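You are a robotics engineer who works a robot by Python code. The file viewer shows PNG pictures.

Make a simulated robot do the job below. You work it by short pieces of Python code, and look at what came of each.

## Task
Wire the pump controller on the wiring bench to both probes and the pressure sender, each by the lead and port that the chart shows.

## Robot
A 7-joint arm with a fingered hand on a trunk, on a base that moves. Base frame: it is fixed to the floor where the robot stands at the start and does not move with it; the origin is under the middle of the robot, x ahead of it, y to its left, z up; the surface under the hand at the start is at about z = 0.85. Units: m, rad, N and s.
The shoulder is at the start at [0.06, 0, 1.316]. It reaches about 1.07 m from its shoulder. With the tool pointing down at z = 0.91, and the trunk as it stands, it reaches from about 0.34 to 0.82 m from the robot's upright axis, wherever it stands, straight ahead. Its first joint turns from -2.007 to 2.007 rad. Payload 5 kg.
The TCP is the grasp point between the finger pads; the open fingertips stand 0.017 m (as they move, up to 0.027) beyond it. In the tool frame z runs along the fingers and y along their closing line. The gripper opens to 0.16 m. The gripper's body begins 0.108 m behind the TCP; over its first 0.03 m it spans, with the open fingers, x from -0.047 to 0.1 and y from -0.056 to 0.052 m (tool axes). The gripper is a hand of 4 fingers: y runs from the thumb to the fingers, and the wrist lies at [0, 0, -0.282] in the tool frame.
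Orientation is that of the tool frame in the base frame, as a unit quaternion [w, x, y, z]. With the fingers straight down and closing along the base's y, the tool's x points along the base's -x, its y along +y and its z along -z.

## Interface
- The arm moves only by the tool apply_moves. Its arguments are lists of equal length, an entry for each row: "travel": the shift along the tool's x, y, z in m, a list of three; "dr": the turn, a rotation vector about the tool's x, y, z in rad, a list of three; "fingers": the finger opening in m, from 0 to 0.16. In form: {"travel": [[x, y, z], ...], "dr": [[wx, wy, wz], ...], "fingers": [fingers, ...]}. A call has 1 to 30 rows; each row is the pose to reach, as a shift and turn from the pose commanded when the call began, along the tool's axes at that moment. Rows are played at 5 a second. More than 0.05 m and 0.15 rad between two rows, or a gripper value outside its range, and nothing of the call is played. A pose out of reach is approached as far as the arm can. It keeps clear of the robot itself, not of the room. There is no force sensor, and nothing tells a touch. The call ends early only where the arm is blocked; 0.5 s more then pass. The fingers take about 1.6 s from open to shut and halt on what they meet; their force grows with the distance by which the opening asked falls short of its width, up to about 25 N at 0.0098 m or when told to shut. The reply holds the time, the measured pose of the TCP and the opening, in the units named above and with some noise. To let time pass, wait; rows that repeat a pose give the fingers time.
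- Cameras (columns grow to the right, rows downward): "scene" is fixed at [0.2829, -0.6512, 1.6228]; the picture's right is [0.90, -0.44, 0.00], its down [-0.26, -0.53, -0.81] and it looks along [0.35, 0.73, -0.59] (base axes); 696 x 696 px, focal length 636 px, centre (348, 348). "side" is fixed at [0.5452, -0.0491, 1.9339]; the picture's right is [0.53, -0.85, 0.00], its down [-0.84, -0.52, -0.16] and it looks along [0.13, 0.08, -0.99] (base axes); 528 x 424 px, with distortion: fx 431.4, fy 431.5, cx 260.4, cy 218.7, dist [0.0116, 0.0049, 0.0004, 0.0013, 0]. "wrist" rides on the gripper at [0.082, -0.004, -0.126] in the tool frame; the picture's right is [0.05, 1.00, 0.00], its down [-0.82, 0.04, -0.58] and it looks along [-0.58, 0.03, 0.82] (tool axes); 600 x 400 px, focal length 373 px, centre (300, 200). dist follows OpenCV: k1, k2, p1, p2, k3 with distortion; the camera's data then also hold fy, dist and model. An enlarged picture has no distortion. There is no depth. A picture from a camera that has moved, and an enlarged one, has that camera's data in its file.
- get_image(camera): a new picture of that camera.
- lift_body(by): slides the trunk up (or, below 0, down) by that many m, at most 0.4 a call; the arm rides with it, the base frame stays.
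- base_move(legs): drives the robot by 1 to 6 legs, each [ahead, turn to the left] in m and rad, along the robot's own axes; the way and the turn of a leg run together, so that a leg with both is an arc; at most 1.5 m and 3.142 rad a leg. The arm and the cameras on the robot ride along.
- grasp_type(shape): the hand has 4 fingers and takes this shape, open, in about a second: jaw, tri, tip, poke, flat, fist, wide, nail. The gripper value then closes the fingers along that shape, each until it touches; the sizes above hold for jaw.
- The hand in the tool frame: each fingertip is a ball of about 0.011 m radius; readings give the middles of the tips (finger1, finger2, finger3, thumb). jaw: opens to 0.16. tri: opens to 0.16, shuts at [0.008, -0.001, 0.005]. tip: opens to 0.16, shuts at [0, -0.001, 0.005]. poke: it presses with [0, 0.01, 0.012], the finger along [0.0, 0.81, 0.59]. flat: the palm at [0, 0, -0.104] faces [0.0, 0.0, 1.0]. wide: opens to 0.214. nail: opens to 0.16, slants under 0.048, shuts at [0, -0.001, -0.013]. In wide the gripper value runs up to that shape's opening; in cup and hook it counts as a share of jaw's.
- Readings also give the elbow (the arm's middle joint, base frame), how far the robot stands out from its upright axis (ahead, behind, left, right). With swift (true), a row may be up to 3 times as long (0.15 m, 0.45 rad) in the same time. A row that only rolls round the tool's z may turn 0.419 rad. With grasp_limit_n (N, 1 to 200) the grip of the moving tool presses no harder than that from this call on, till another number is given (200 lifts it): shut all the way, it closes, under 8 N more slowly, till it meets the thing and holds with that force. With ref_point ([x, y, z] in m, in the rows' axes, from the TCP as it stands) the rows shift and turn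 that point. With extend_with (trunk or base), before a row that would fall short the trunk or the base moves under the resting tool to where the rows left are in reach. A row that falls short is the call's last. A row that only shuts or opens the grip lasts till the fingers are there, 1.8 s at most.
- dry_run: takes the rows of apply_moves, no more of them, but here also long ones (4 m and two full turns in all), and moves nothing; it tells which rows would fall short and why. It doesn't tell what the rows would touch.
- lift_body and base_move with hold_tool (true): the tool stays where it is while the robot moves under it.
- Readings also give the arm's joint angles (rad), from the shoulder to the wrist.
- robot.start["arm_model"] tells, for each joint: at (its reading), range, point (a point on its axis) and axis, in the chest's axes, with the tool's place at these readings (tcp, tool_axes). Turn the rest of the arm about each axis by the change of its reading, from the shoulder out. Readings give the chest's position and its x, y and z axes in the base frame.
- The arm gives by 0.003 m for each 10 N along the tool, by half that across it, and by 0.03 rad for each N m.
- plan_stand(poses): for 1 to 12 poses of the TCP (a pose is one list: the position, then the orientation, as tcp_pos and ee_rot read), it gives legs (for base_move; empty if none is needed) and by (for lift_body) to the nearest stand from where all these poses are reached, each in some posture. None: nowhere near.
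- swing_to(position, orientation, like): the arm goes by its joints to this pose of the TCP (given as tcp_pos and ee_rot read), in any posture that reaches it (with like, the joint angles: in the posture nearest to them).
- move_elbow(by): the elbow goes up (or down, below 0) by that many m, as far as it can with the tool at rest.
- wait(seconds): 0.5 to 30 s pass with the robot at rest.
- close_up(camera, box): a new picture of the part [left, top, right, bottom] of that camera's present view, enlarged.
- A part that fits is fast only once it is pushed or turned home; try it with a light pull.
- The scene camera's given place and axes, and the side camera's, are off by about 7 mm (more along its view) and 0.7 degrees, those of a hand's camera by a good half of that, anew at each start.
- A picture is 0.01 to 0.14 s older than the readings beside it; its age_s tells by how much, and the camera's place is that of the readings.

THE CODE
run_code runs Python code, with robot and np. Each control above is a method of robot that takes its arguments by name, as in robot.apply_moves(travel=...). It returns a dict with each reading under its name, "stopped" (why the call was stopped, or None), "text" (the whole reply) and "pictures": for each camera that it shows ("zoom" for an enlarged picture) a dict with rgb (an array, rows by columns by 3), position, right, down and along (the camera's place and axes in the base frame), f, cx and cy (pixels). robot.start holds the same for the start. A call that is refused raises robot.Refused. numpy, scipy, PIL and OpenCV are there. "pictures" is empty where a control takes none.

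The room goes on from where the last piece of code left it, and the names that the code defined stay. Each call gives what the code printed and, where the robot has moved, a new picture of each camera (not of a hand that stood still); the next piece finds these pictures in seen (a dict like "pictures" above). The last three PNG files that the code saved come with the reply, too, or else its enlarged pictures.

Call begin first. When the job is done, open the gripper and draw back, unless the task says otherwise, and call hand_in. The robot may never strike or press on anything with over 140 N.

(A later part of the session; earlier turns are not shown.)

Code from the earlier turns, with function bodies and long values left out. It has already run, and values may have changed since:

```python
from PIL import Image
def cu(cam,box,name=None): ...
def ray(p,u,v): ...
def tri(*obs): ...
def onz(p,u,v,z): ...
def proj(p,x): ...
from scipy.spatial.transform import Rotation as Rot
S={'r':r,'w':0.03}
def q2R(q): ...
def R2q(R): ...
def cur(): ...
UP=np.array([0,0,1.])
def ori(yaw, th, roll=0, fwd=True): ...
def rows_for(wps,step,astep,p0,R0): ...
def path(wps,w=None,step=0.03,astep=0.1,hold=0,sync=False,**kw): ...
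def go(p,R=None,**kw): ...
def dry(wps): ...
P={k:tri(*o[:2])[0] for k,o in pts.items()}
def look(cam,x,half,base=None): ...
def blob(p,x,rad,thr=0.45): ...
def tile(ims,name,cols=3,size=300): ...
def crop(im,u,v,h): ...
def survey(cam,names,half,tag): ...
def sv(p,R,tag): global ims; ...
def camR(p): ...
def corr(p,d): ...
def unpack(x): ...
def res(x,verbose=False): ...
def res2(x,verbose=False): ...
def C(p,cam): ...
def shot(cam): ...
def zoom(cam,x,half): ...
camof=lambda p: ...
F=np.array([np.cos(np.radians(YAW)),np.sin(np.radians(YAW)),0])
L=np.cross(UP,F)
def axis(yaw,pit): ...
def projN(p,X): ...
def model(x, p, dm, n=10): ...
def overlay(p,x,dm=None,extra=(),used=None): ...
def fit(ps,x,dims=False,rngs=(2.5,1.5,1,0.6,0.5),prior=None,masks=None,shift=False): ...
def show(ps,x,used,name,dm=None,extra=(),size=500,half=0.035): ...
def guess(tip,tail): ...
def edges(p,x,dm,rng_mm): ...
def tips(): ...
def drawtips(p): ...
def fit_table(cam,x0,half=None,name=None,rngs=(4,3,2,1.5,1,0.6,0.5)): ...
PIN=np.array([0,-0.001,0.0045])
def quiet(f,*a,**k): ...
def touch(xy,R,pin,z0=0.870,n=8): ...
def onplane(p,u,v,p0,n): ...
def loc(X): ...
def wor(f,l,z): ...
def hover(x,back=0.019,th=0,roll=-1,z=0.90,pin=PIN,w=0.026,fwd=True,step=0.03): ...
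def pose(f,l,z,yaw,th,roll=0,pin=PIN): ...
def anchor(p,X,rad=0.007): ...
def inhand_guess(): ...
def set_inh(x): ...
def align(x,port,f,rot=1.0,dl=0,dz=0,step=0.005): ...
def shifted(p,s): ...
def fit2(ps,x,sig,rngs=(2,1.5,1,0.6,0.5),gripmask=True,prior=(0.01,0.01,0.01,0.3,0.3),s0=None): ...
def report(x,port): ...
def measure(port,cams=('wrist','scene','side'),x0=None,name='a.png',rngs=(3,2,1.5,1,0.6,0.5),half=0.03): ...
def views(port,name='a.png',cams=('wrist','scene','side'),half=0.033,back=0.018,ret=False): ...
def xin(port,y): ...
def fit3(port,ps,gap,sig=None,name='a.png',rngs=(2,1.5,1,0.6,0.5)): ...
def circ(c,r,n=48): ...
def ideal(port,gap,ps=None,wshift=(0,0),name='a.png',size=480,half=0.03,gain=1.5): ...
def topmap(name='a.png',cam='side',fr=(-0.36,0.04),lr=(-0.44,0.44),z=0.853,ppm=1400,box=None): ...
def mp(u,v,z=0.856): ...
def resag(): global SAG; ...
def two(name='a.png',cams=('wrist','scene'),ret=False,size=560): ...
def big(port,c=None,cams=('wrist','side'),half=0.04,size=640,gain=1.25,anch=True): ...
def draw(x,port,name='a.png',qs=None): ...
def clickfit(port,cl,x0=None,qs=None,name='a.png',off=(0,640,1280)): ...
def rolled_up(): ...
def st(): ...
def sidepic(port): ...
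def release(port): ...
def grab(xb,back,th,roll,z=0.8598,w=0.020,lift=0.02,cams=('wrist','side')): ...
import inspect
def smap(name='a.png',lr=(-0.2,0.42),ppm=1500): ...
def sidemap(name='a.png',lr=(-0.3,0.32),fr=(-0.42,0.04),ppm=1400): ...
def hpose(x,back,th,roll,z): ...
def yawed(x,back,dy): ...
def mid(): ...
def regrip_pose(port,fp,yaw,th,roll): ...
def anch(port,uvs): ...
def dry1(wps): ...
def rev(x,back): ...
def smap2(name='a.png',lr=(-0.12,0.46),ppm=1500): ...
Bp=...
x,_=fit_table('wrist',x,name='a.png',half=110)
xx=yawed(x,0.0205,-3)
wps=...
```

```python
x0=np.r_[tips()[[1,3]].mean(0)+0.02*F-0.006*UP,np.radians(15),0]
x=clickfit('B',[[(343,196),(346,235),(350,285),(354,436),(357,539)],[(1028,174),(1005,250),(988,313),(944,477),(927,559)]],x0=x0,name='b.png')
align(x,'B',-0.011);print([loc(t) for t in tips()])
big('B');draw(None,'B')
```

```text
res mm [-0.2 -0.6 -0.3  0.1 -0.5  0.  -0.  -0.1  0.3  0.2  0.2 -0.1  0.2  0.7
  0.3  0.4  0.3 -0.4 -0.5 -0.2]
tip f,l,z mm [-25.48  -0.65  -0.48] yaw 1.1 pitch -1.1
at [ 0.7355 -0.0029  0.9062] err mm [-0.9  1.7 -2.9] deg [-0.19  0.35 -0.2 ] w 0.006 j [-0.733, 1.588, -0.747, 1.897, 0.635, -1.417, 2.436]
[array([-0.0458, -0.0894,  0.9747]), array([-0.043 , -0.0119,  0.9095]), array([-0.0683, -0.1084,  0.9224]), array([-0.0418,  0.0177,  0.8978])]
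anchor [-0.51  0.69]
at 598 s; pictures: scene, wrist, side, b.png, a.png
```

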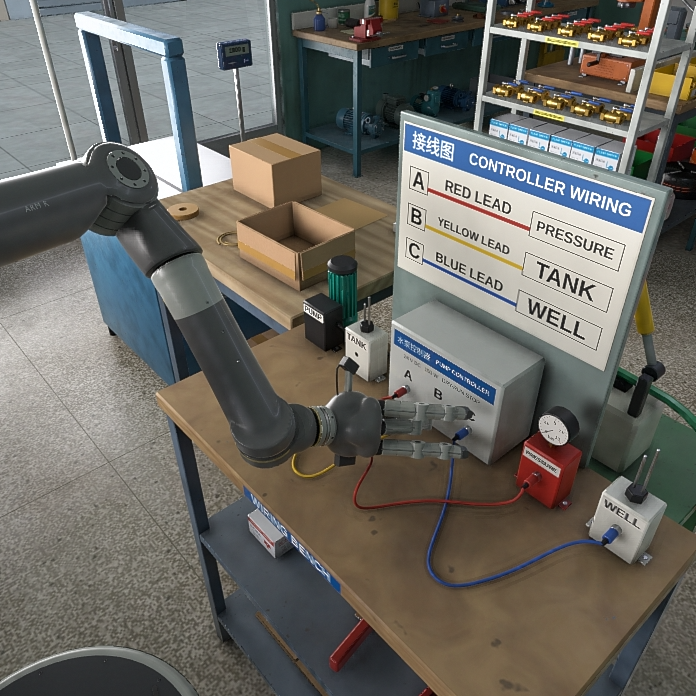

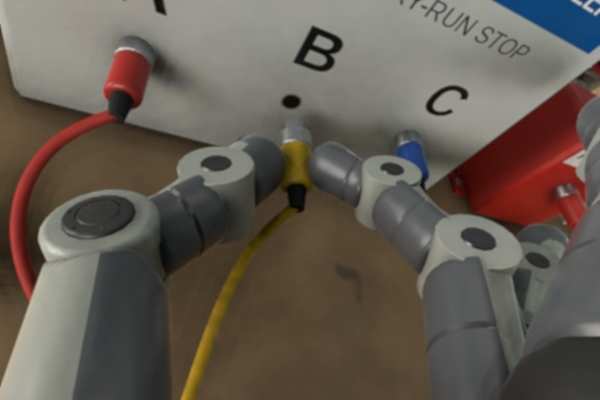

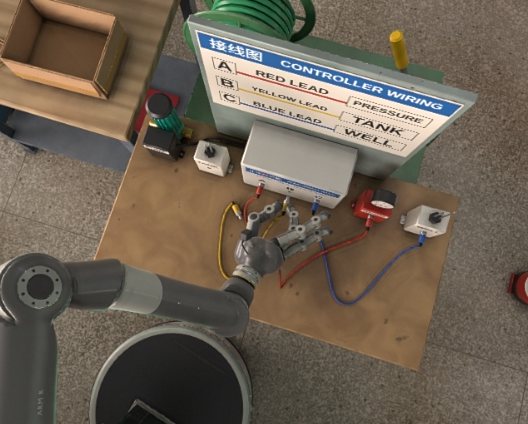

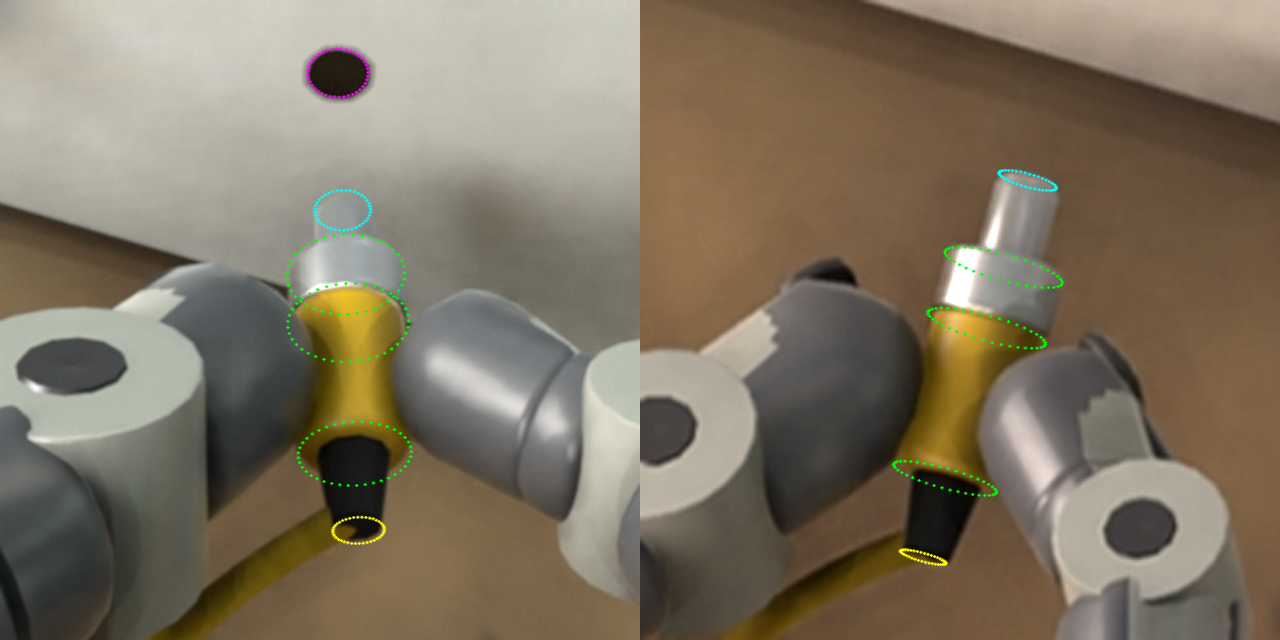

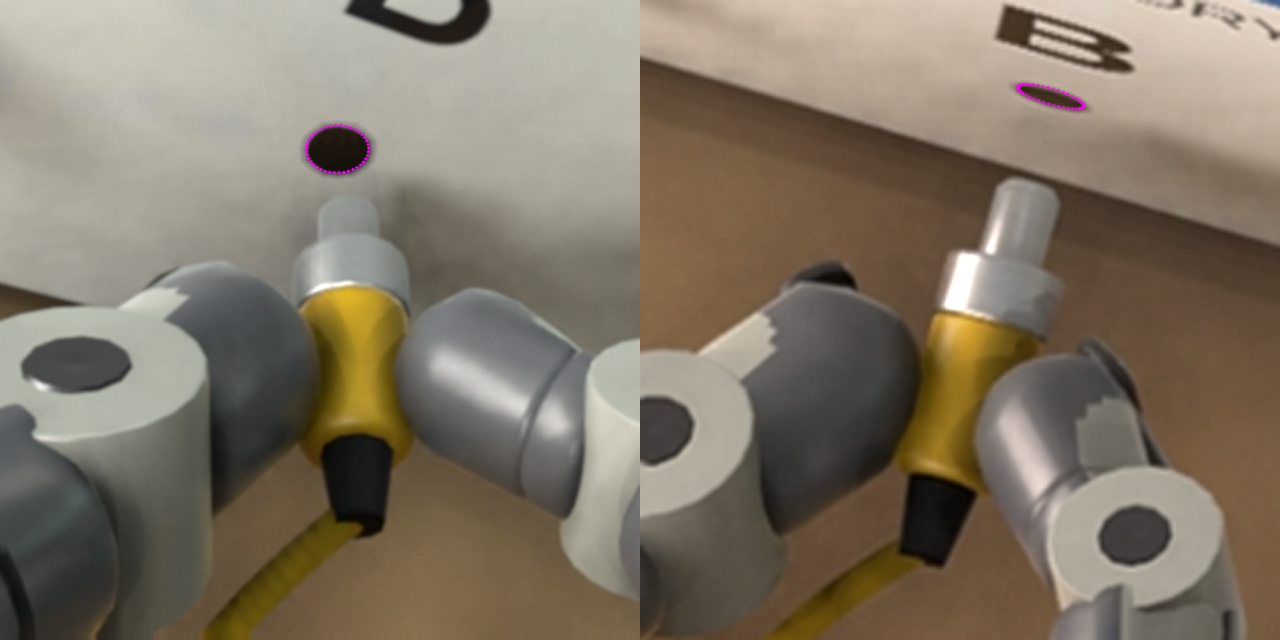

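```python
x=clickfit('B',[[(347,196),(350,234),(353,284),(357,434),(360,535)],[(1029,180),(1006,254),(988,316),(940,481),(921,563)]],name='b.png')
align(x,'B',-0.003,step=0.002)
big('B',anch=False,c=P['B']-0.014*F,half=0.03);draw(None,'B')
```

```text
res mm [-0.2 -0.6 -0.3  0.1 -0.4 -0.   0.1 -0.2  0.4  0.5  0.3 -0.2  0.2  0.7
  0.1  0.5  0.2 -0.6 -0.5 -0.4]
tip f,l,z mm [-11.38  -0.63   0.63] yaw -0.2 pitch -1.0
at [0.7441 0.0007 0.907 ] err mm [-0.1  2.7 -0.9] deg [ 0.01  0.05 -0.16] w 0.006 j [-0.733, 1.593, -0.75, 1.88, 0.656, -1.419, 2.438]
at 599 s; pictures: scene, wrist, side, b.png, a.png
```

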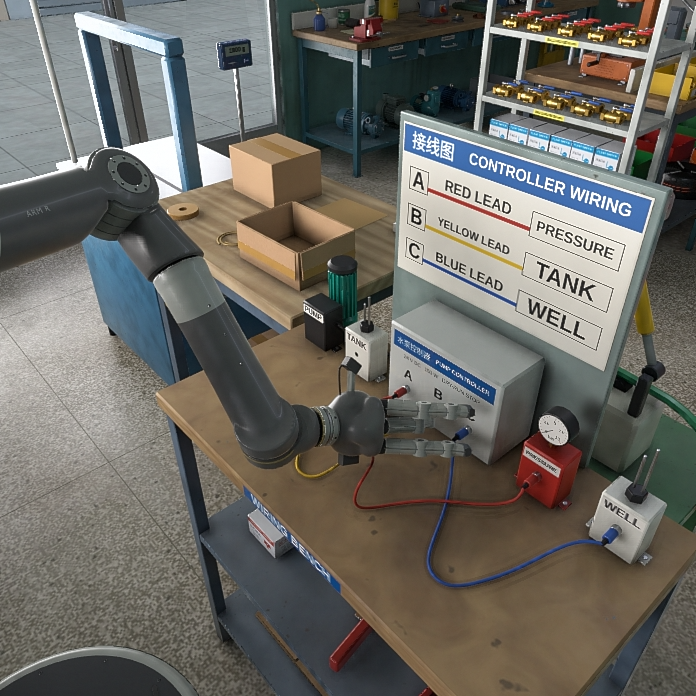

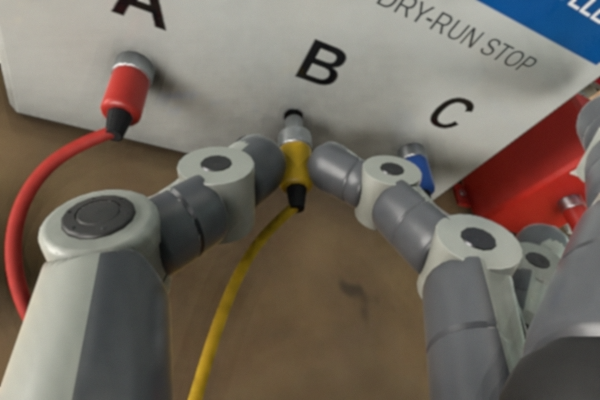

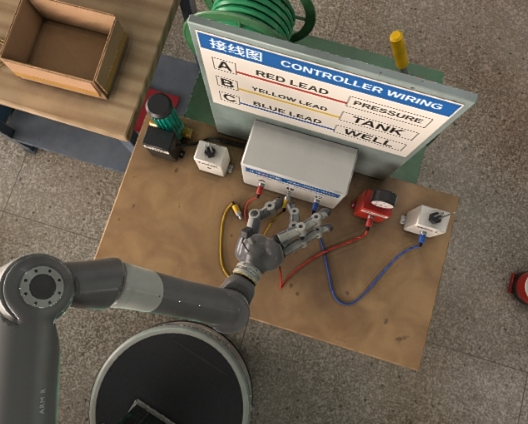

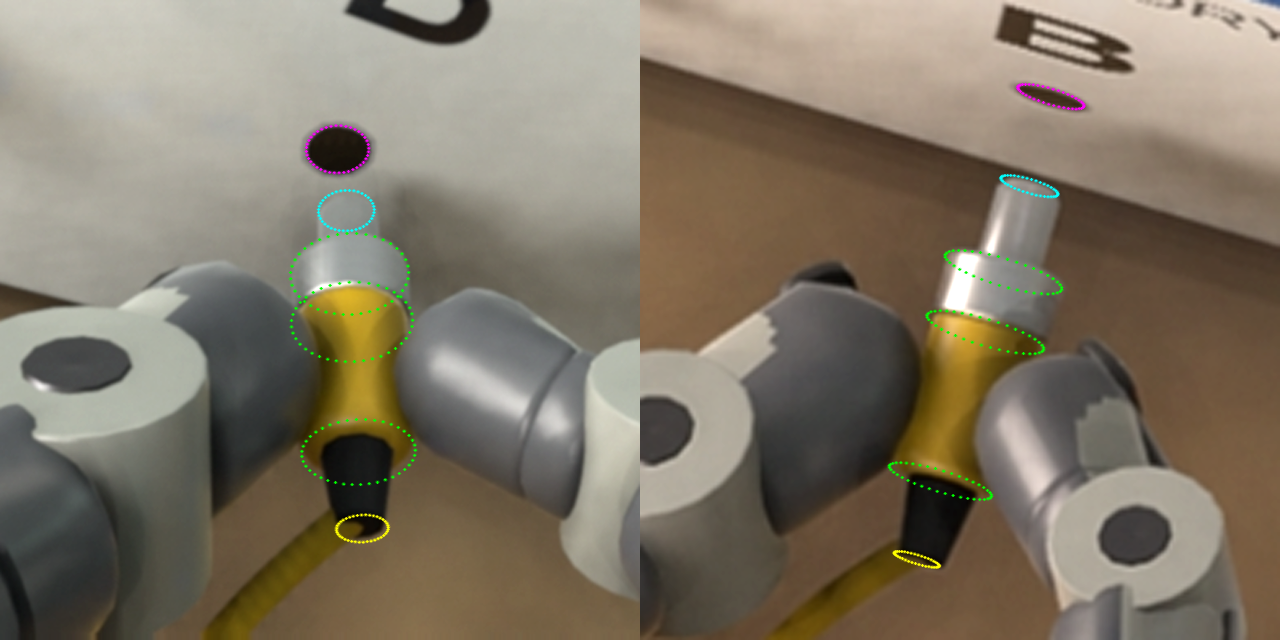

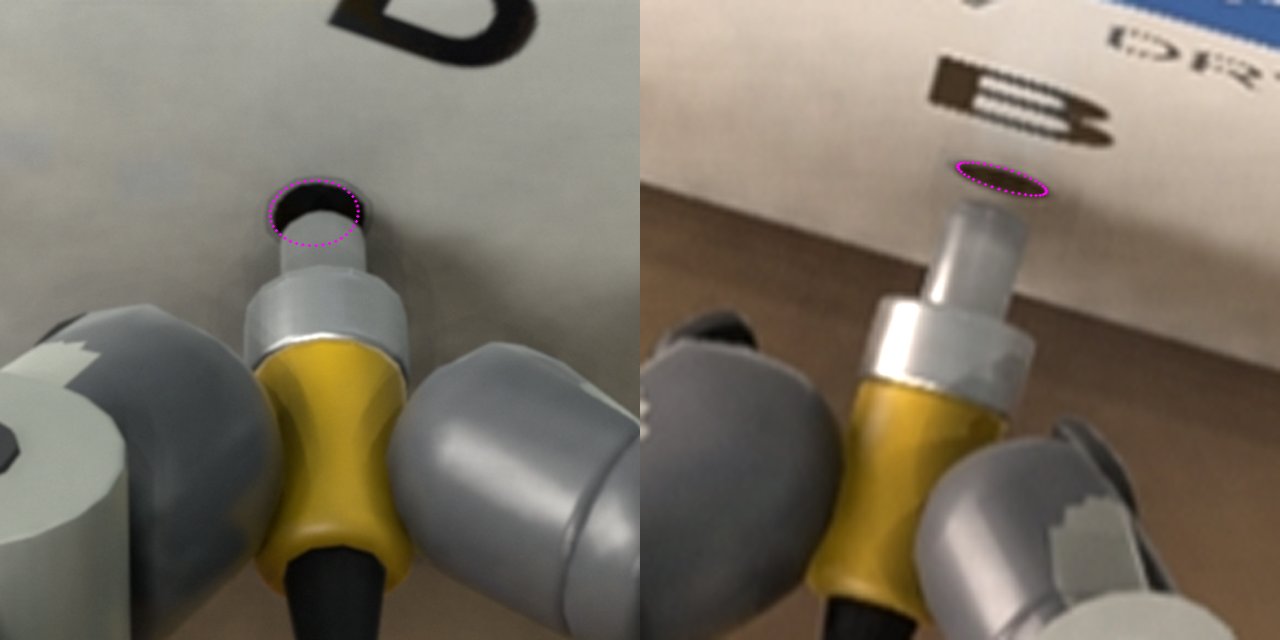

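```python
go(S['cp']+0.0055*F,step=0.001,hold=2);st()
big('B',anch=False,c=P['B']-0.014*F,half=0.03);draw(None,'B')
```

```text
at [0.7484 0.0005 0.9066] err mm [-1.1  1.1 -1.3] deg [ 0.1   0.07 -0.1 ] w 0.0063 j [-0.73, 1.593, -0.754, 1.864, 0.646, -1.405, 2.431]
tcp [-0.0347  0.0022  0.9066] cmd [-0.0339  0.0008  0.9079] defl f mm 0.8 w 0.0063
at 601 s; pictures: scene, wrist, side, a.png
```

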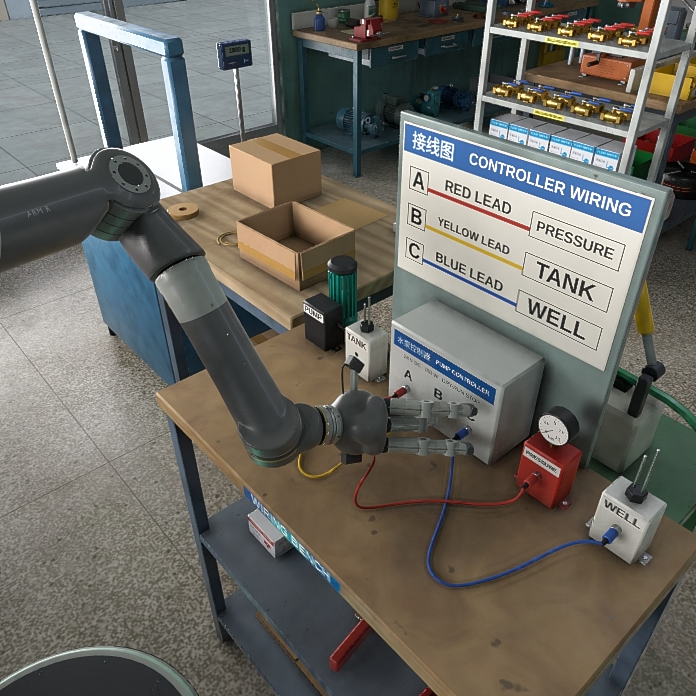

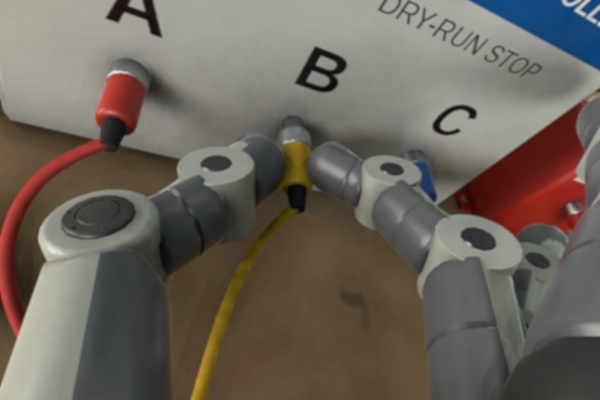

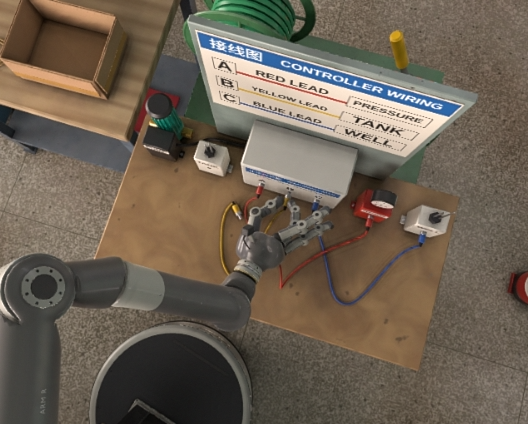

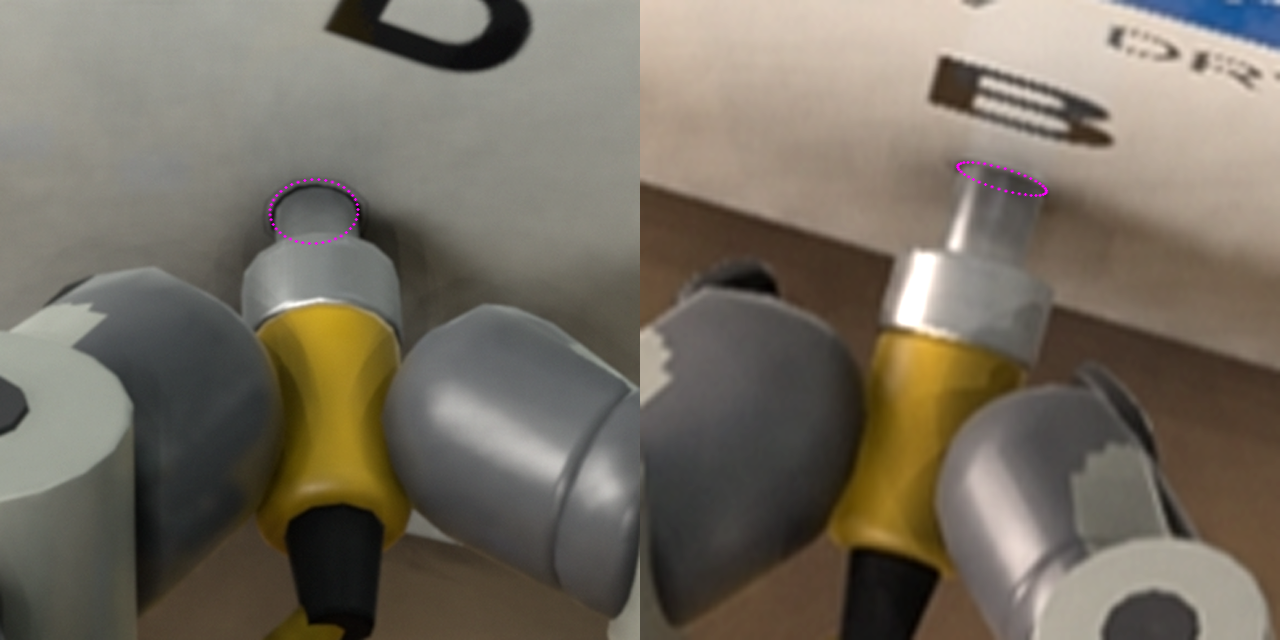

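```python
go(S['cp']+0.001*F,w=0.0,grasp_limit_n=10,step=0.001,hold=1)
go(S['cp']+0.0058*F,step=0.001,hold=2);st();print([loc(t) for t in tips()])
big('B',anch=False,c=P['B']-0.014*F,half=0.03);draw(None,'B')
```

```text
at [0.7497 0.0013 0.9069] err mm [-0.8  1.6 -1. ] deg [ 0.01  0.05 -0.16] w 0.0053 j [-0.728, 1.593, -0.754, 1.862, 0.644, -1.403, 2.429]
at [0.7514 0.0017 0.9061] err mm [-4.7  0.5 -1.8] deg [ 0.1   0.07 -0.1 ] w 0.0061 j [-0.726, 1.592, -0.756, 1.852, 0.639, -1.389, 2.423]
tcp [-0.0315  0.0025  0.9061] cmd [-0.0271  0.0008  0.9079] defl f mm 4.4 w 0.0061
[array([-0.0228, -0.0762,  0.9659]), array([-0.0266, -0.0102,  0.9087]), array([-0.044 , -0.0964,  0.9133]), array([-0.0269,  0.0173,  0.899 ])]
at 604 s; pictures: scene, wrist, side, a.png
```

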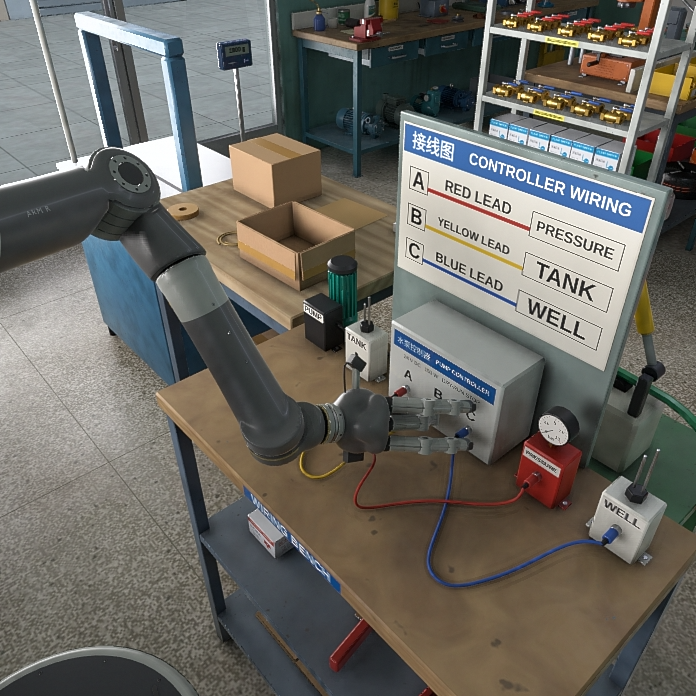

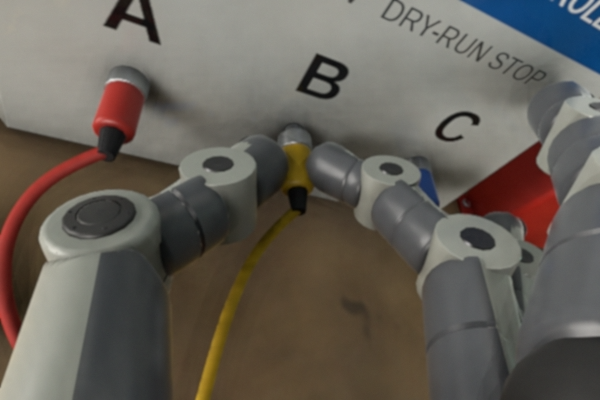

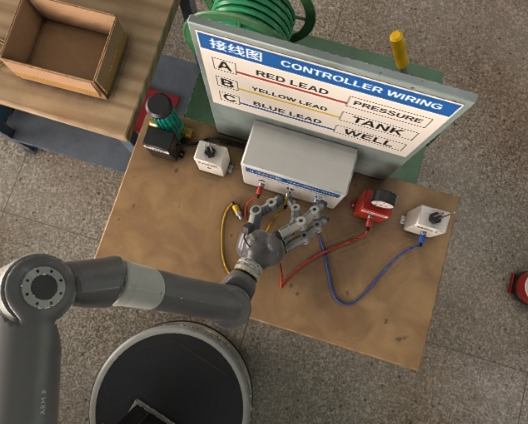

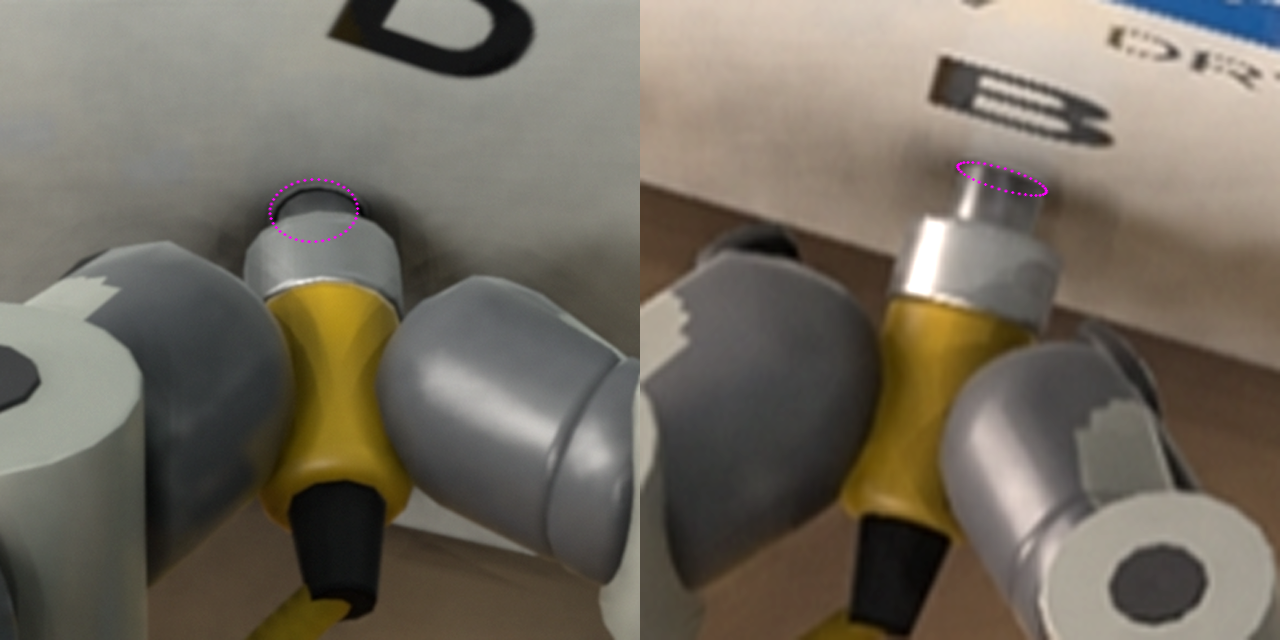

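```python
go(S['cp']-0.003*F,step=0.001,hold=1)
go(S['cp'],w=0.019,hold=2)
m=S['cp']+S['cR']@PIN;dR=Rot.from_rotvec(-F*np.radians(4)).as_matrix()
go(m+dR@(S['cp']-m)-0.0012*F-0.0056*rolled_up(),dR@S['cR'],step=0.002,astep=0.03,hold=2)
print('mid rel port mm',((mid()-P['B'])@np.array([F,L,UP]).T*1000).round(1),[loc(t) for t in tips()])
big('B',anch=False,c=P['B']-0.014*F,half=0.03);draw(None,'B')
```

```text
at [0.7507 0.0017 0.906 ] err mm [-2.5  1.3 -1.9] deg [ 0.12 -0.02 -0.08] w 0.0047 j [-0.726, 1.59, -0.754, 1.857, 0.641, -1.396, 2.423]
at [0.751  0.0018 0.9059] err mm [-2.2  1.4 -2. ] deg [ 0.12 -0.02 -0.08] w 0.0204 j [-0.726, 1.592, -0.754, 1.855, 0.642, -1.395, 2.423]
at [ 0.7517 -0.0013  0.9009] err mm [-0.8  0.5 -1.8] deg [ 0.24  0.2  -0.09] w 0.0204 j [-0.744, 1.62, -0.757, 1.841, 0.682, -1.375, 2.356]
mid rel port mm [-27.2  -0.6   0.2] [array([-0.036 , -0.0926,  0.979 ]), array([-0.0276, -0.0201,  0.9079]), array([-0.0647, -0.1204,  0.9344]), array([-0.0268,  0.019 ,  0.8898])]
at 608 s; pictures: scene, wrist, side, a.png
```

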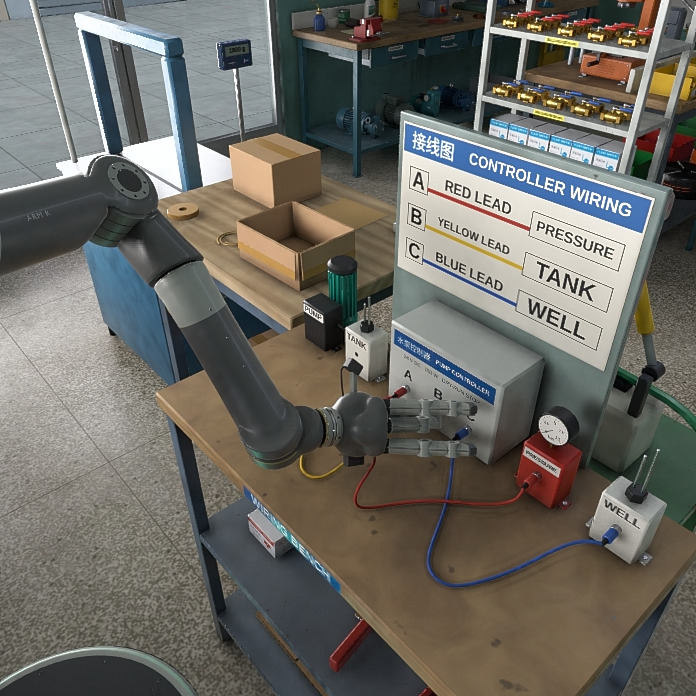

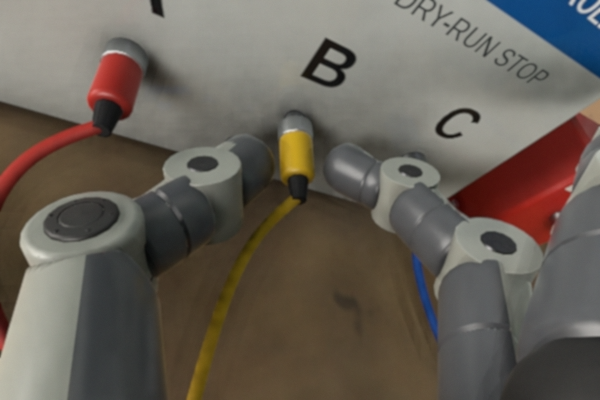

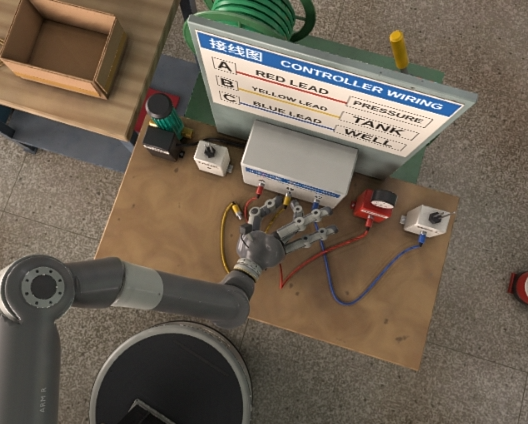

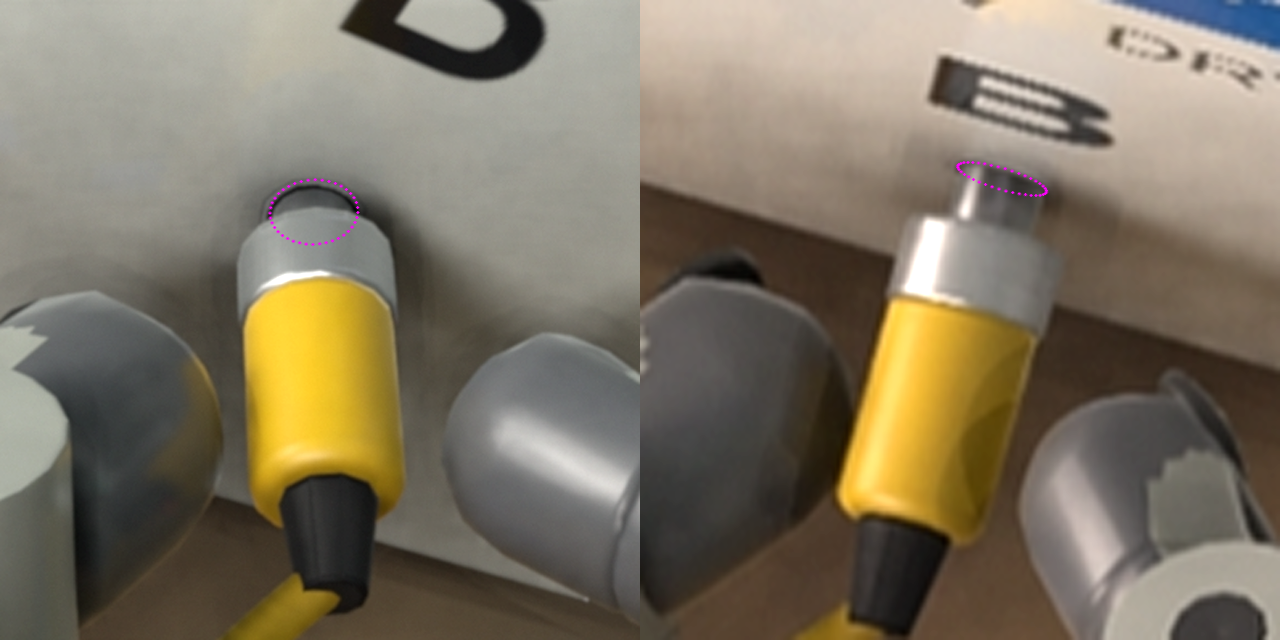

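```python
exec(inspect.getsource(path).replace('np.linalg.norm(e)>0.01','np.linalg.norm(e)>0.0135'))
go(S['cp']+0.0013*L+0.0005*F,step=0.001,hold=1)
go(S['cp'],w=0.0,grasp_limit_n=25,hold=3);st()
ims=[views('B',cams=('wrist','side'),ret=True)]
go(S['cp']+0.009*F,step=0.001,hold=1);st()
for k in range(4):
    go(S['cp']+0.002*F,step=0.001,hold=1);st()
    if k>=1: ims.append(views('B',cams=('wrist','side'),ret=True))
    if (S['cp']-cur()[0])@F>0.0095: break
print([loc(t) for t in tips()])
tile([i[k] for k in range(2) for i in ims],'a.png',len(ims),360)
ideal('B',0.0,name='b.png')
```

```text
at [0.7521 0.0014 0.9006] err mm [-0.6  1.8 -2.1] deg [ 0.24  0.2  -0.09] w 0.0204 j [-0.745, 1.62, -0.756, 1.843, 0.682, -1.374, 2.353]
at [0.7523 0.0017 0.9011] err mm [-0.4  2.1 -1.6] deg [ 0.24  0.2  -0.09] w 0.0099 j [-0.745, 1.62, -0.756, 1.841, 0.682, -1.374, 2.353]
tcp [-0.0306  0.0023  0.9011] cmd [-0.0308  0.0002  0.9027] defl f mm -0.2 w 0.0099
at [0.7552 0.0017 0.9013] err mm [-6.2 -0.2 -1.4] deg [ 0.17  0.37 -0.04] w 0.0099 j [-0.75, 1.641, -0.764, 1.819, 0.684, -1.351, 2.356]
tcp [-0.0278  0.0016  0.9013] cmd [-0.0218  0.0002  0.9027] defl f mm 6.0 w 0.0099
at [0.7586 0.003  0.9001] err mm [-4.7  0.6 -2.6] deg [ 0.04  0.37 -0.1 ] w 0.01 j [-0.75, 1.641, -0.766, 1.812, 0.682, -1.344, 2.353]
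tcp [-0.0242  0.0019  0.9001] cmd [-0.0198  0.0002  0.9027] defl f mm 4.4 w 0.01
at [0.7587 0.0047 0.8994] err mm [-6.5  1.8 -3.3] deg [-0.05  0.34 -0.16] w 0.01 j [-0.749, 1.642, -0.766, 1.805, 0.681, -1.339, 2.347]
tcp [-0.0237  0.0036  0.8994] cmd [-0.0178  0.0002  0.9027] defl f mm 5.8 w 0.01
at [0.759  0.0047 0.8996] err mm [-8.2  1.2 -3.1] deg [ 0.12  0.42 -0.21] w 0.0103 j [-0.747, 1.641, -0.766, 1.805, 0.675, -1.333, 2.346]
tcp [-0.0234  0.0035  0.8996] cmd [-0.0158  0.0002  0.9027] defl f mm 7.6 w 0.0103
at [0.7602 0.0023 0.9   ] err mm [-8.9 -1.7 -2.7] deg [-0.08  0.46 -0.36] w 0.0103 j [-0.747, 1.639, -0.764, 1.803, 0.675, -1.332, 2.344]
tcp [-0.0228  0.0008  0.9   ] cmd [-0.0138  0.0002  0.9027] defl f mm 9.0 w 0.0103
[array([-0.0142, -0.0737,  0.9655]), array([-0.0199, -0.0138,  0.9051]), array([-0.0364, -0.1001,  0.9154]), array([-0.0188,  0.014 ,  0.8928])]
at 617 s; pictures: scene, wrist, side, a.png, b.png
```

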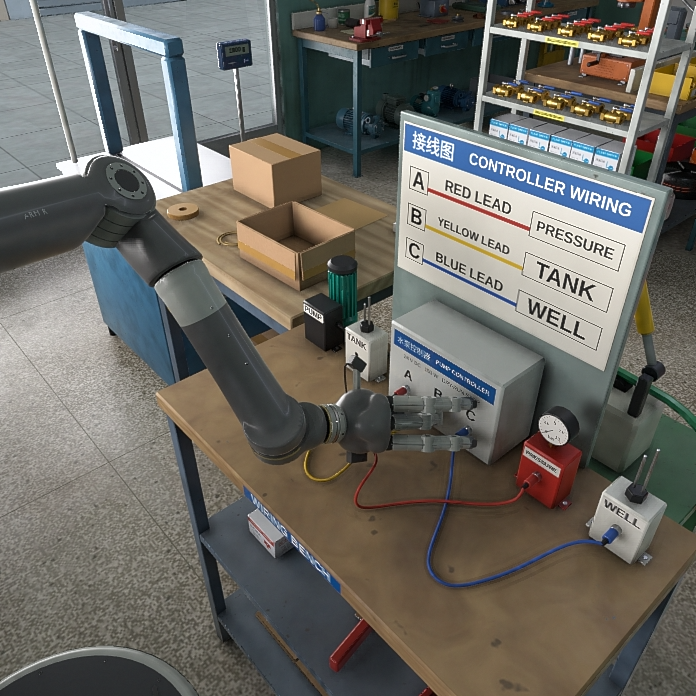

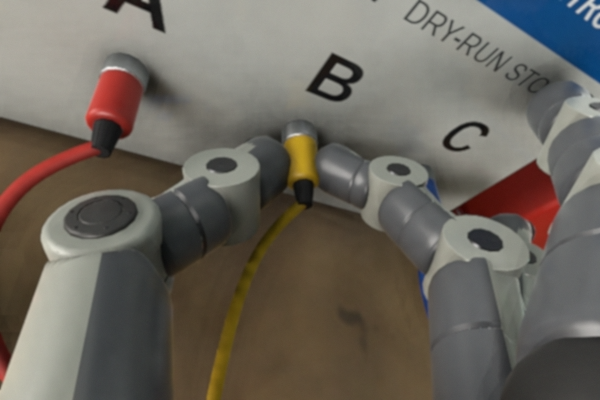

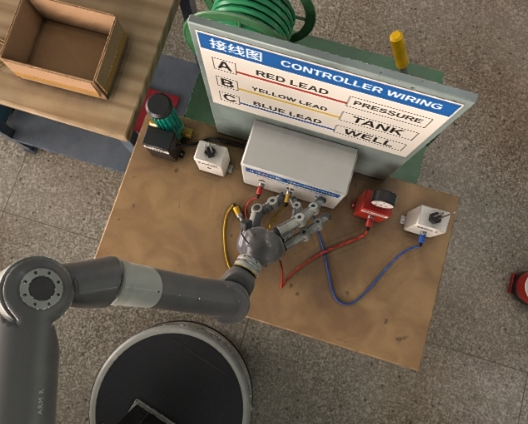

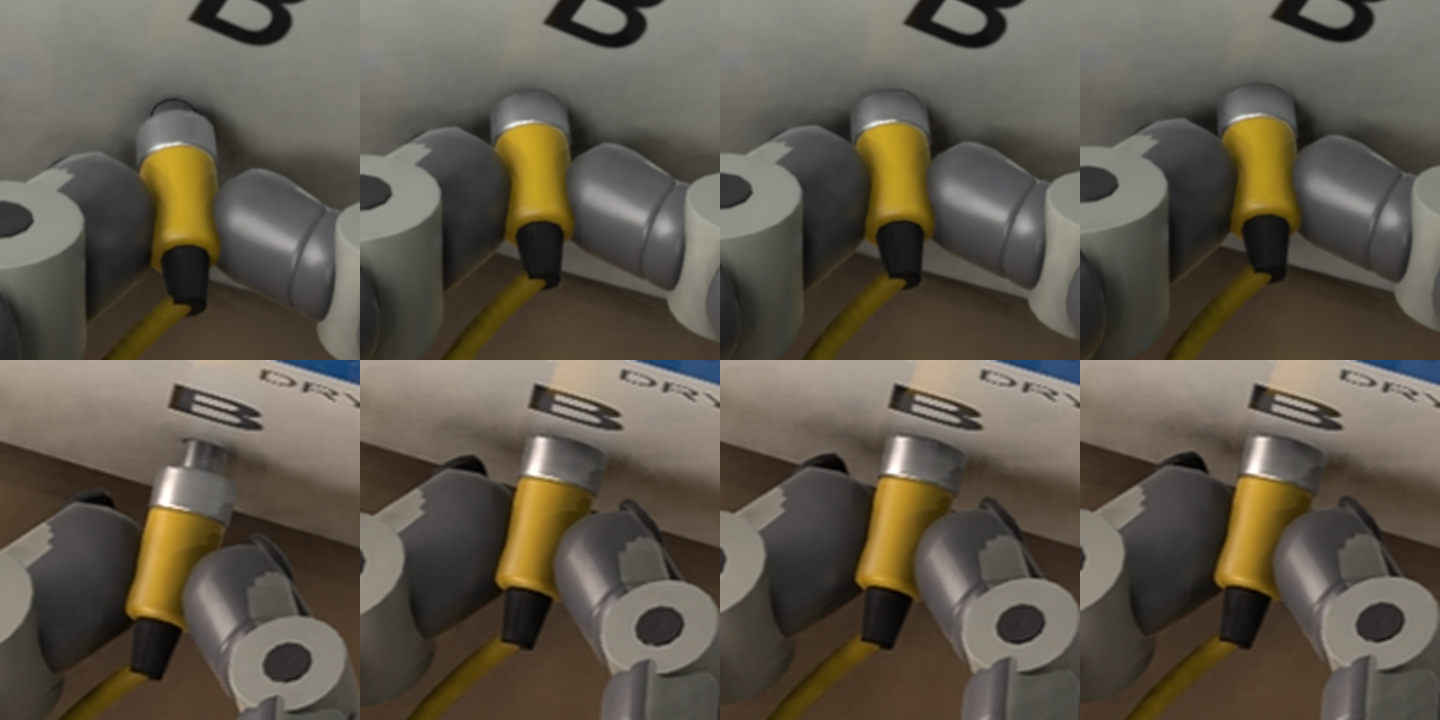

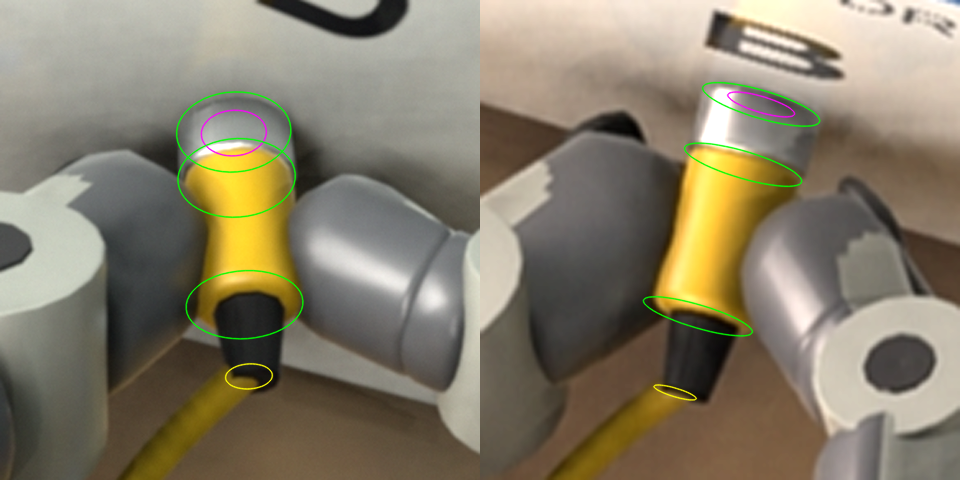

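```python
go(S['cp']-0.004*F+0.0017*L+0.0015*UP,step=0.001,hold=1);st()
go(S['cp']+0.0035*F,step=0.001,hold=2);st()
views('B',cams=('wrist','side'),ret=True);ideal('B',0.0,name='b.png')
go(S['cp']-0.0103*F-0.0005*L,step=0.0015,hold=2);st()
go(S['cp']+0.0022*F,step=0.001,hold=1);st()
go(S['cp'],w=0.024,hold=2)
path([(S['cp']+0.025*rolled_up()-0.006*F,S['cR']),(S['cp']+0.08*UP-0.06*F,S['cR'])],step=0.01,hold=1)
path([pose(-0.22,-0.2,1.03,15,55,0)],step=0.03,hold=1)
views('B',cams=('scene','side'),ret=True);ideal('B',0.0,name='a.png');topmap('c.png',lr=(-0.12,0.44),ppm=1800,box=[80,130,310,315])
```

```text
at [0.7596 0.0035 0.901 ] err mm [-5.2 -1.1 -3.2] deg [ 0.1   0.38 -0.36] w 0.0102 j [-0.749, 1.635, -0.763, 1.81, 0.677, -1.335, 2.344]
tcp [-0.0231  0.0022  0.901 ] cmd [-0.0178  0.0019  0.9042] defl f mm 5.3 w 0.0102
at [0.7599 0.0036 0.9011] err mm [-8.3 -1.9 -3.1] deg [ 0.02  0.55 -0.31] w 0.0102 j [-0.749, 1.634, -0.763, 1.808, 0.674, -1.328, 2.34]
tcp [-0.0228  0.0022  0.9011] cmd [-0.0143  0.0019  0.9042] defl f mm 8.5 w 0.0102
at [0.7565 0.0045 0.9014] err mm [-1.8  2.2 -2.8] deg [ 0.15  0.3  -0.01] w 0.0099 j [-0.754, 1.639, -0.768, 1.817, 0.682, -1.346, 2.356]
tcp [-0.0258  0.0039  0.9014] cmd [-0.0246  0.0014  0.9042] defl f mm 1.2 w 0.0099
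at [0.7568 0.0044 0.9013] err mm [-3.7  1.5 -2.9] deg [ 0.06  0.28 -0.08] w 0.01 j [-0.752, 1.639, -0.766, 1.813, 0.682, -1.342, 2.353]
tcp [-0.0256  0.0038  0.9013] cmd [-0.0224  0.0014  0.9042] defl f mm 3.2 w 0.01
at [0.759  0.005  0.9016] err mm [-1.5  2.1 -2.6] deg [ 0.24  0.2  -0.09] w 0.0247 j [-0.752, 1.639, -0.768, 1.81, 0.682, -1.342, 2.353]
at [ 0.7027 -0.0102  0.9814] err mm [ 0.2  2.4 -2.8] deg [0.18 0.21 0.  ] w 0.0247 j [-0.81, 1.433, -0.819, 2.142, 0.616, -1.518, 2.457]
at [ 0.6203 -0.2445  1.032 ] err mm [ 1.4  1.  -2. ] deg [-0.05  0.11  0.01] w 0.0248 j [0.01, 1.035, -0.84, 2.063, -0.49, -1.639, 2.726]
at 629 s; pictures: scene, wrist, side, b.png, a.png, c.png
```

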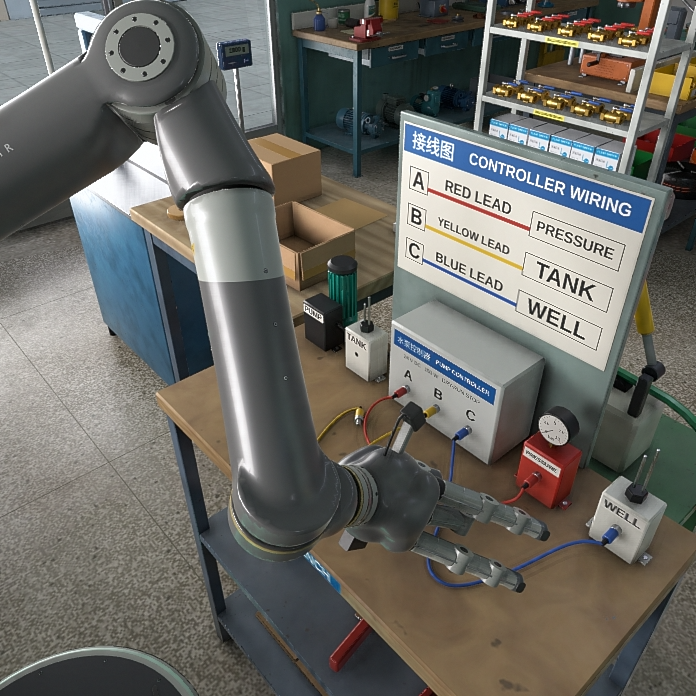

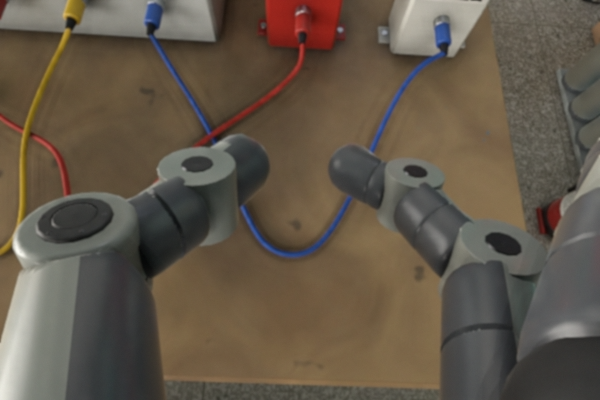

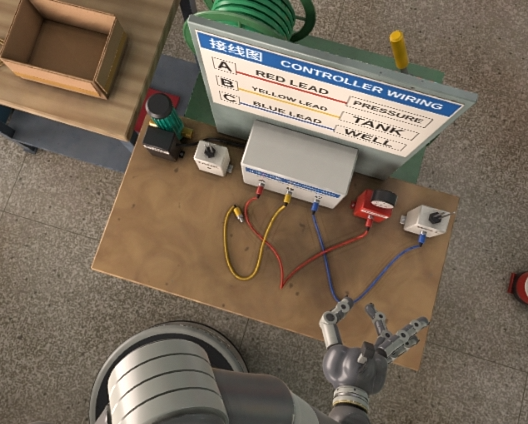

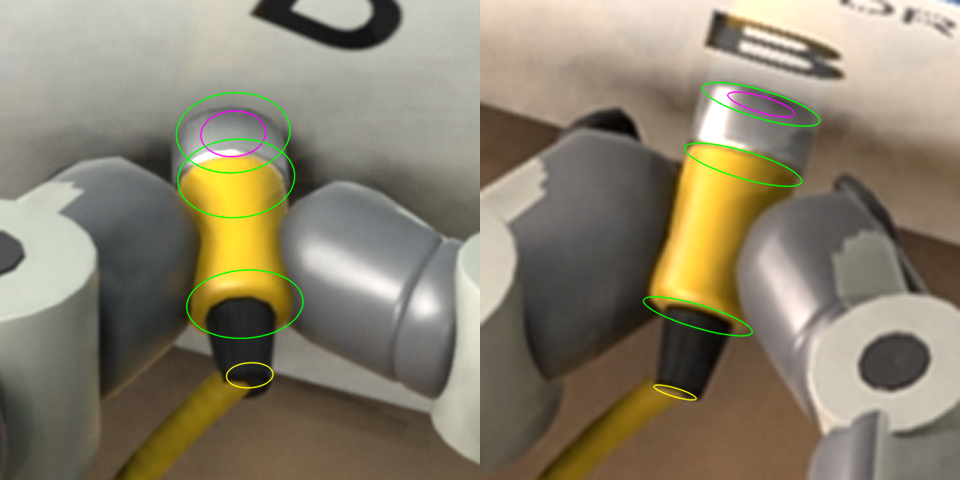

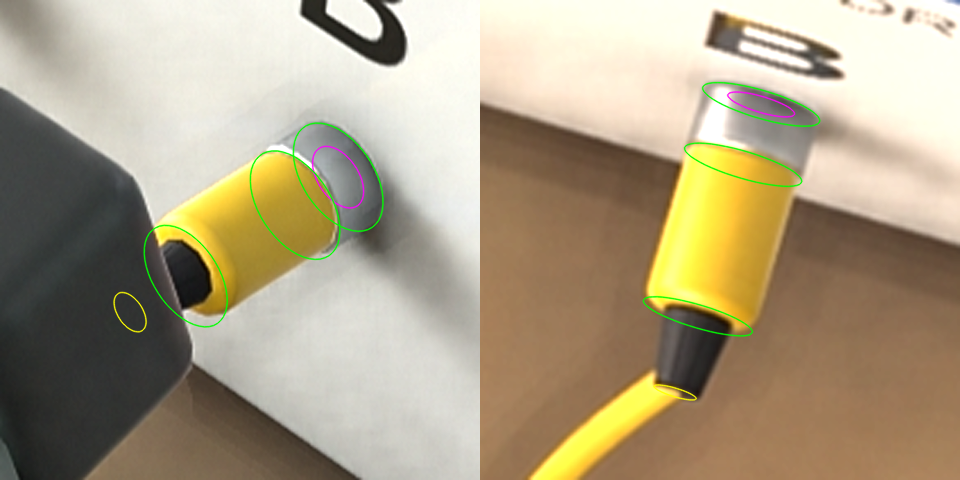

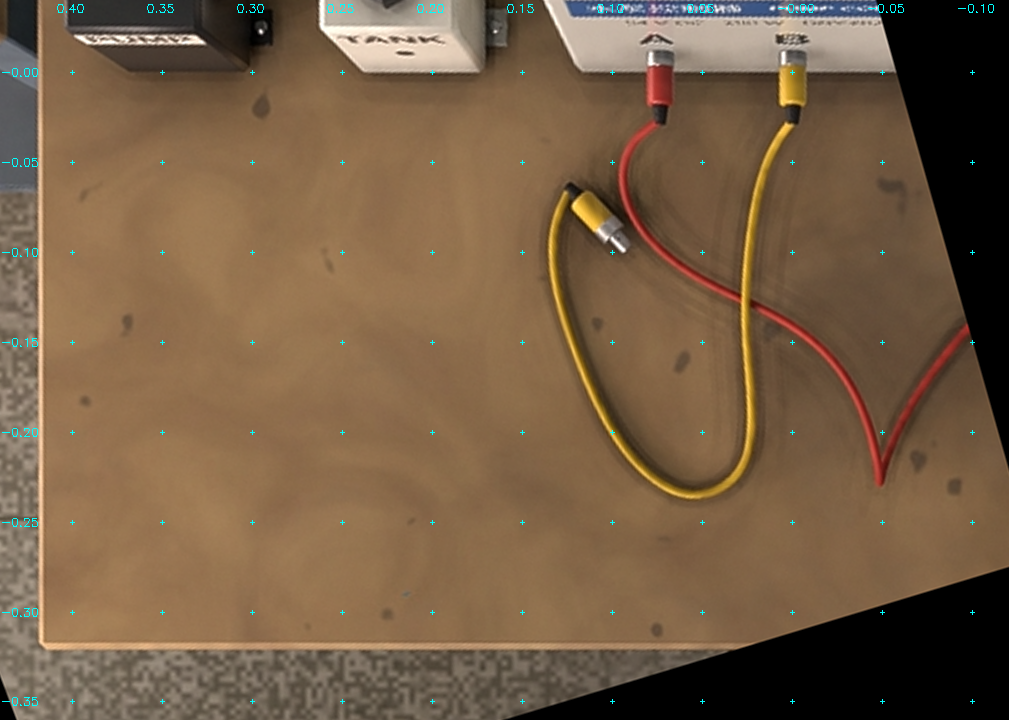

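```python
y2=guess(mp(627,251),mp(569,185));y2,_=fit_table('side',y2,name='a.png');print(loc(y2[:3]))
for dy in (0,10,20):
    xx=yawed(y2,0.012,dy)
    print(dy,dry1([pose(-0.2,0.0,1.03,-20,10,0),pose(-0.15,0.12,0.99,-75,0,-1),hpose(xx,0.012,0,-1,0.95),hpose(xx,0.012,0,-1,0.861)]))
ps=zoom('scene',y2[:3],58);Image.fromarray(ps['rgb']).save('b.png')
```

```text
side [0.6694 0.0792 0.856 ] -122.3 used 0.79
[-0.0906  0.0987  0.856 ]
0 every row is in reach
10 every row is in reach
20 every row is in reach
at 629 s; pictures: scene, wrist, side, a.png, b.png
```

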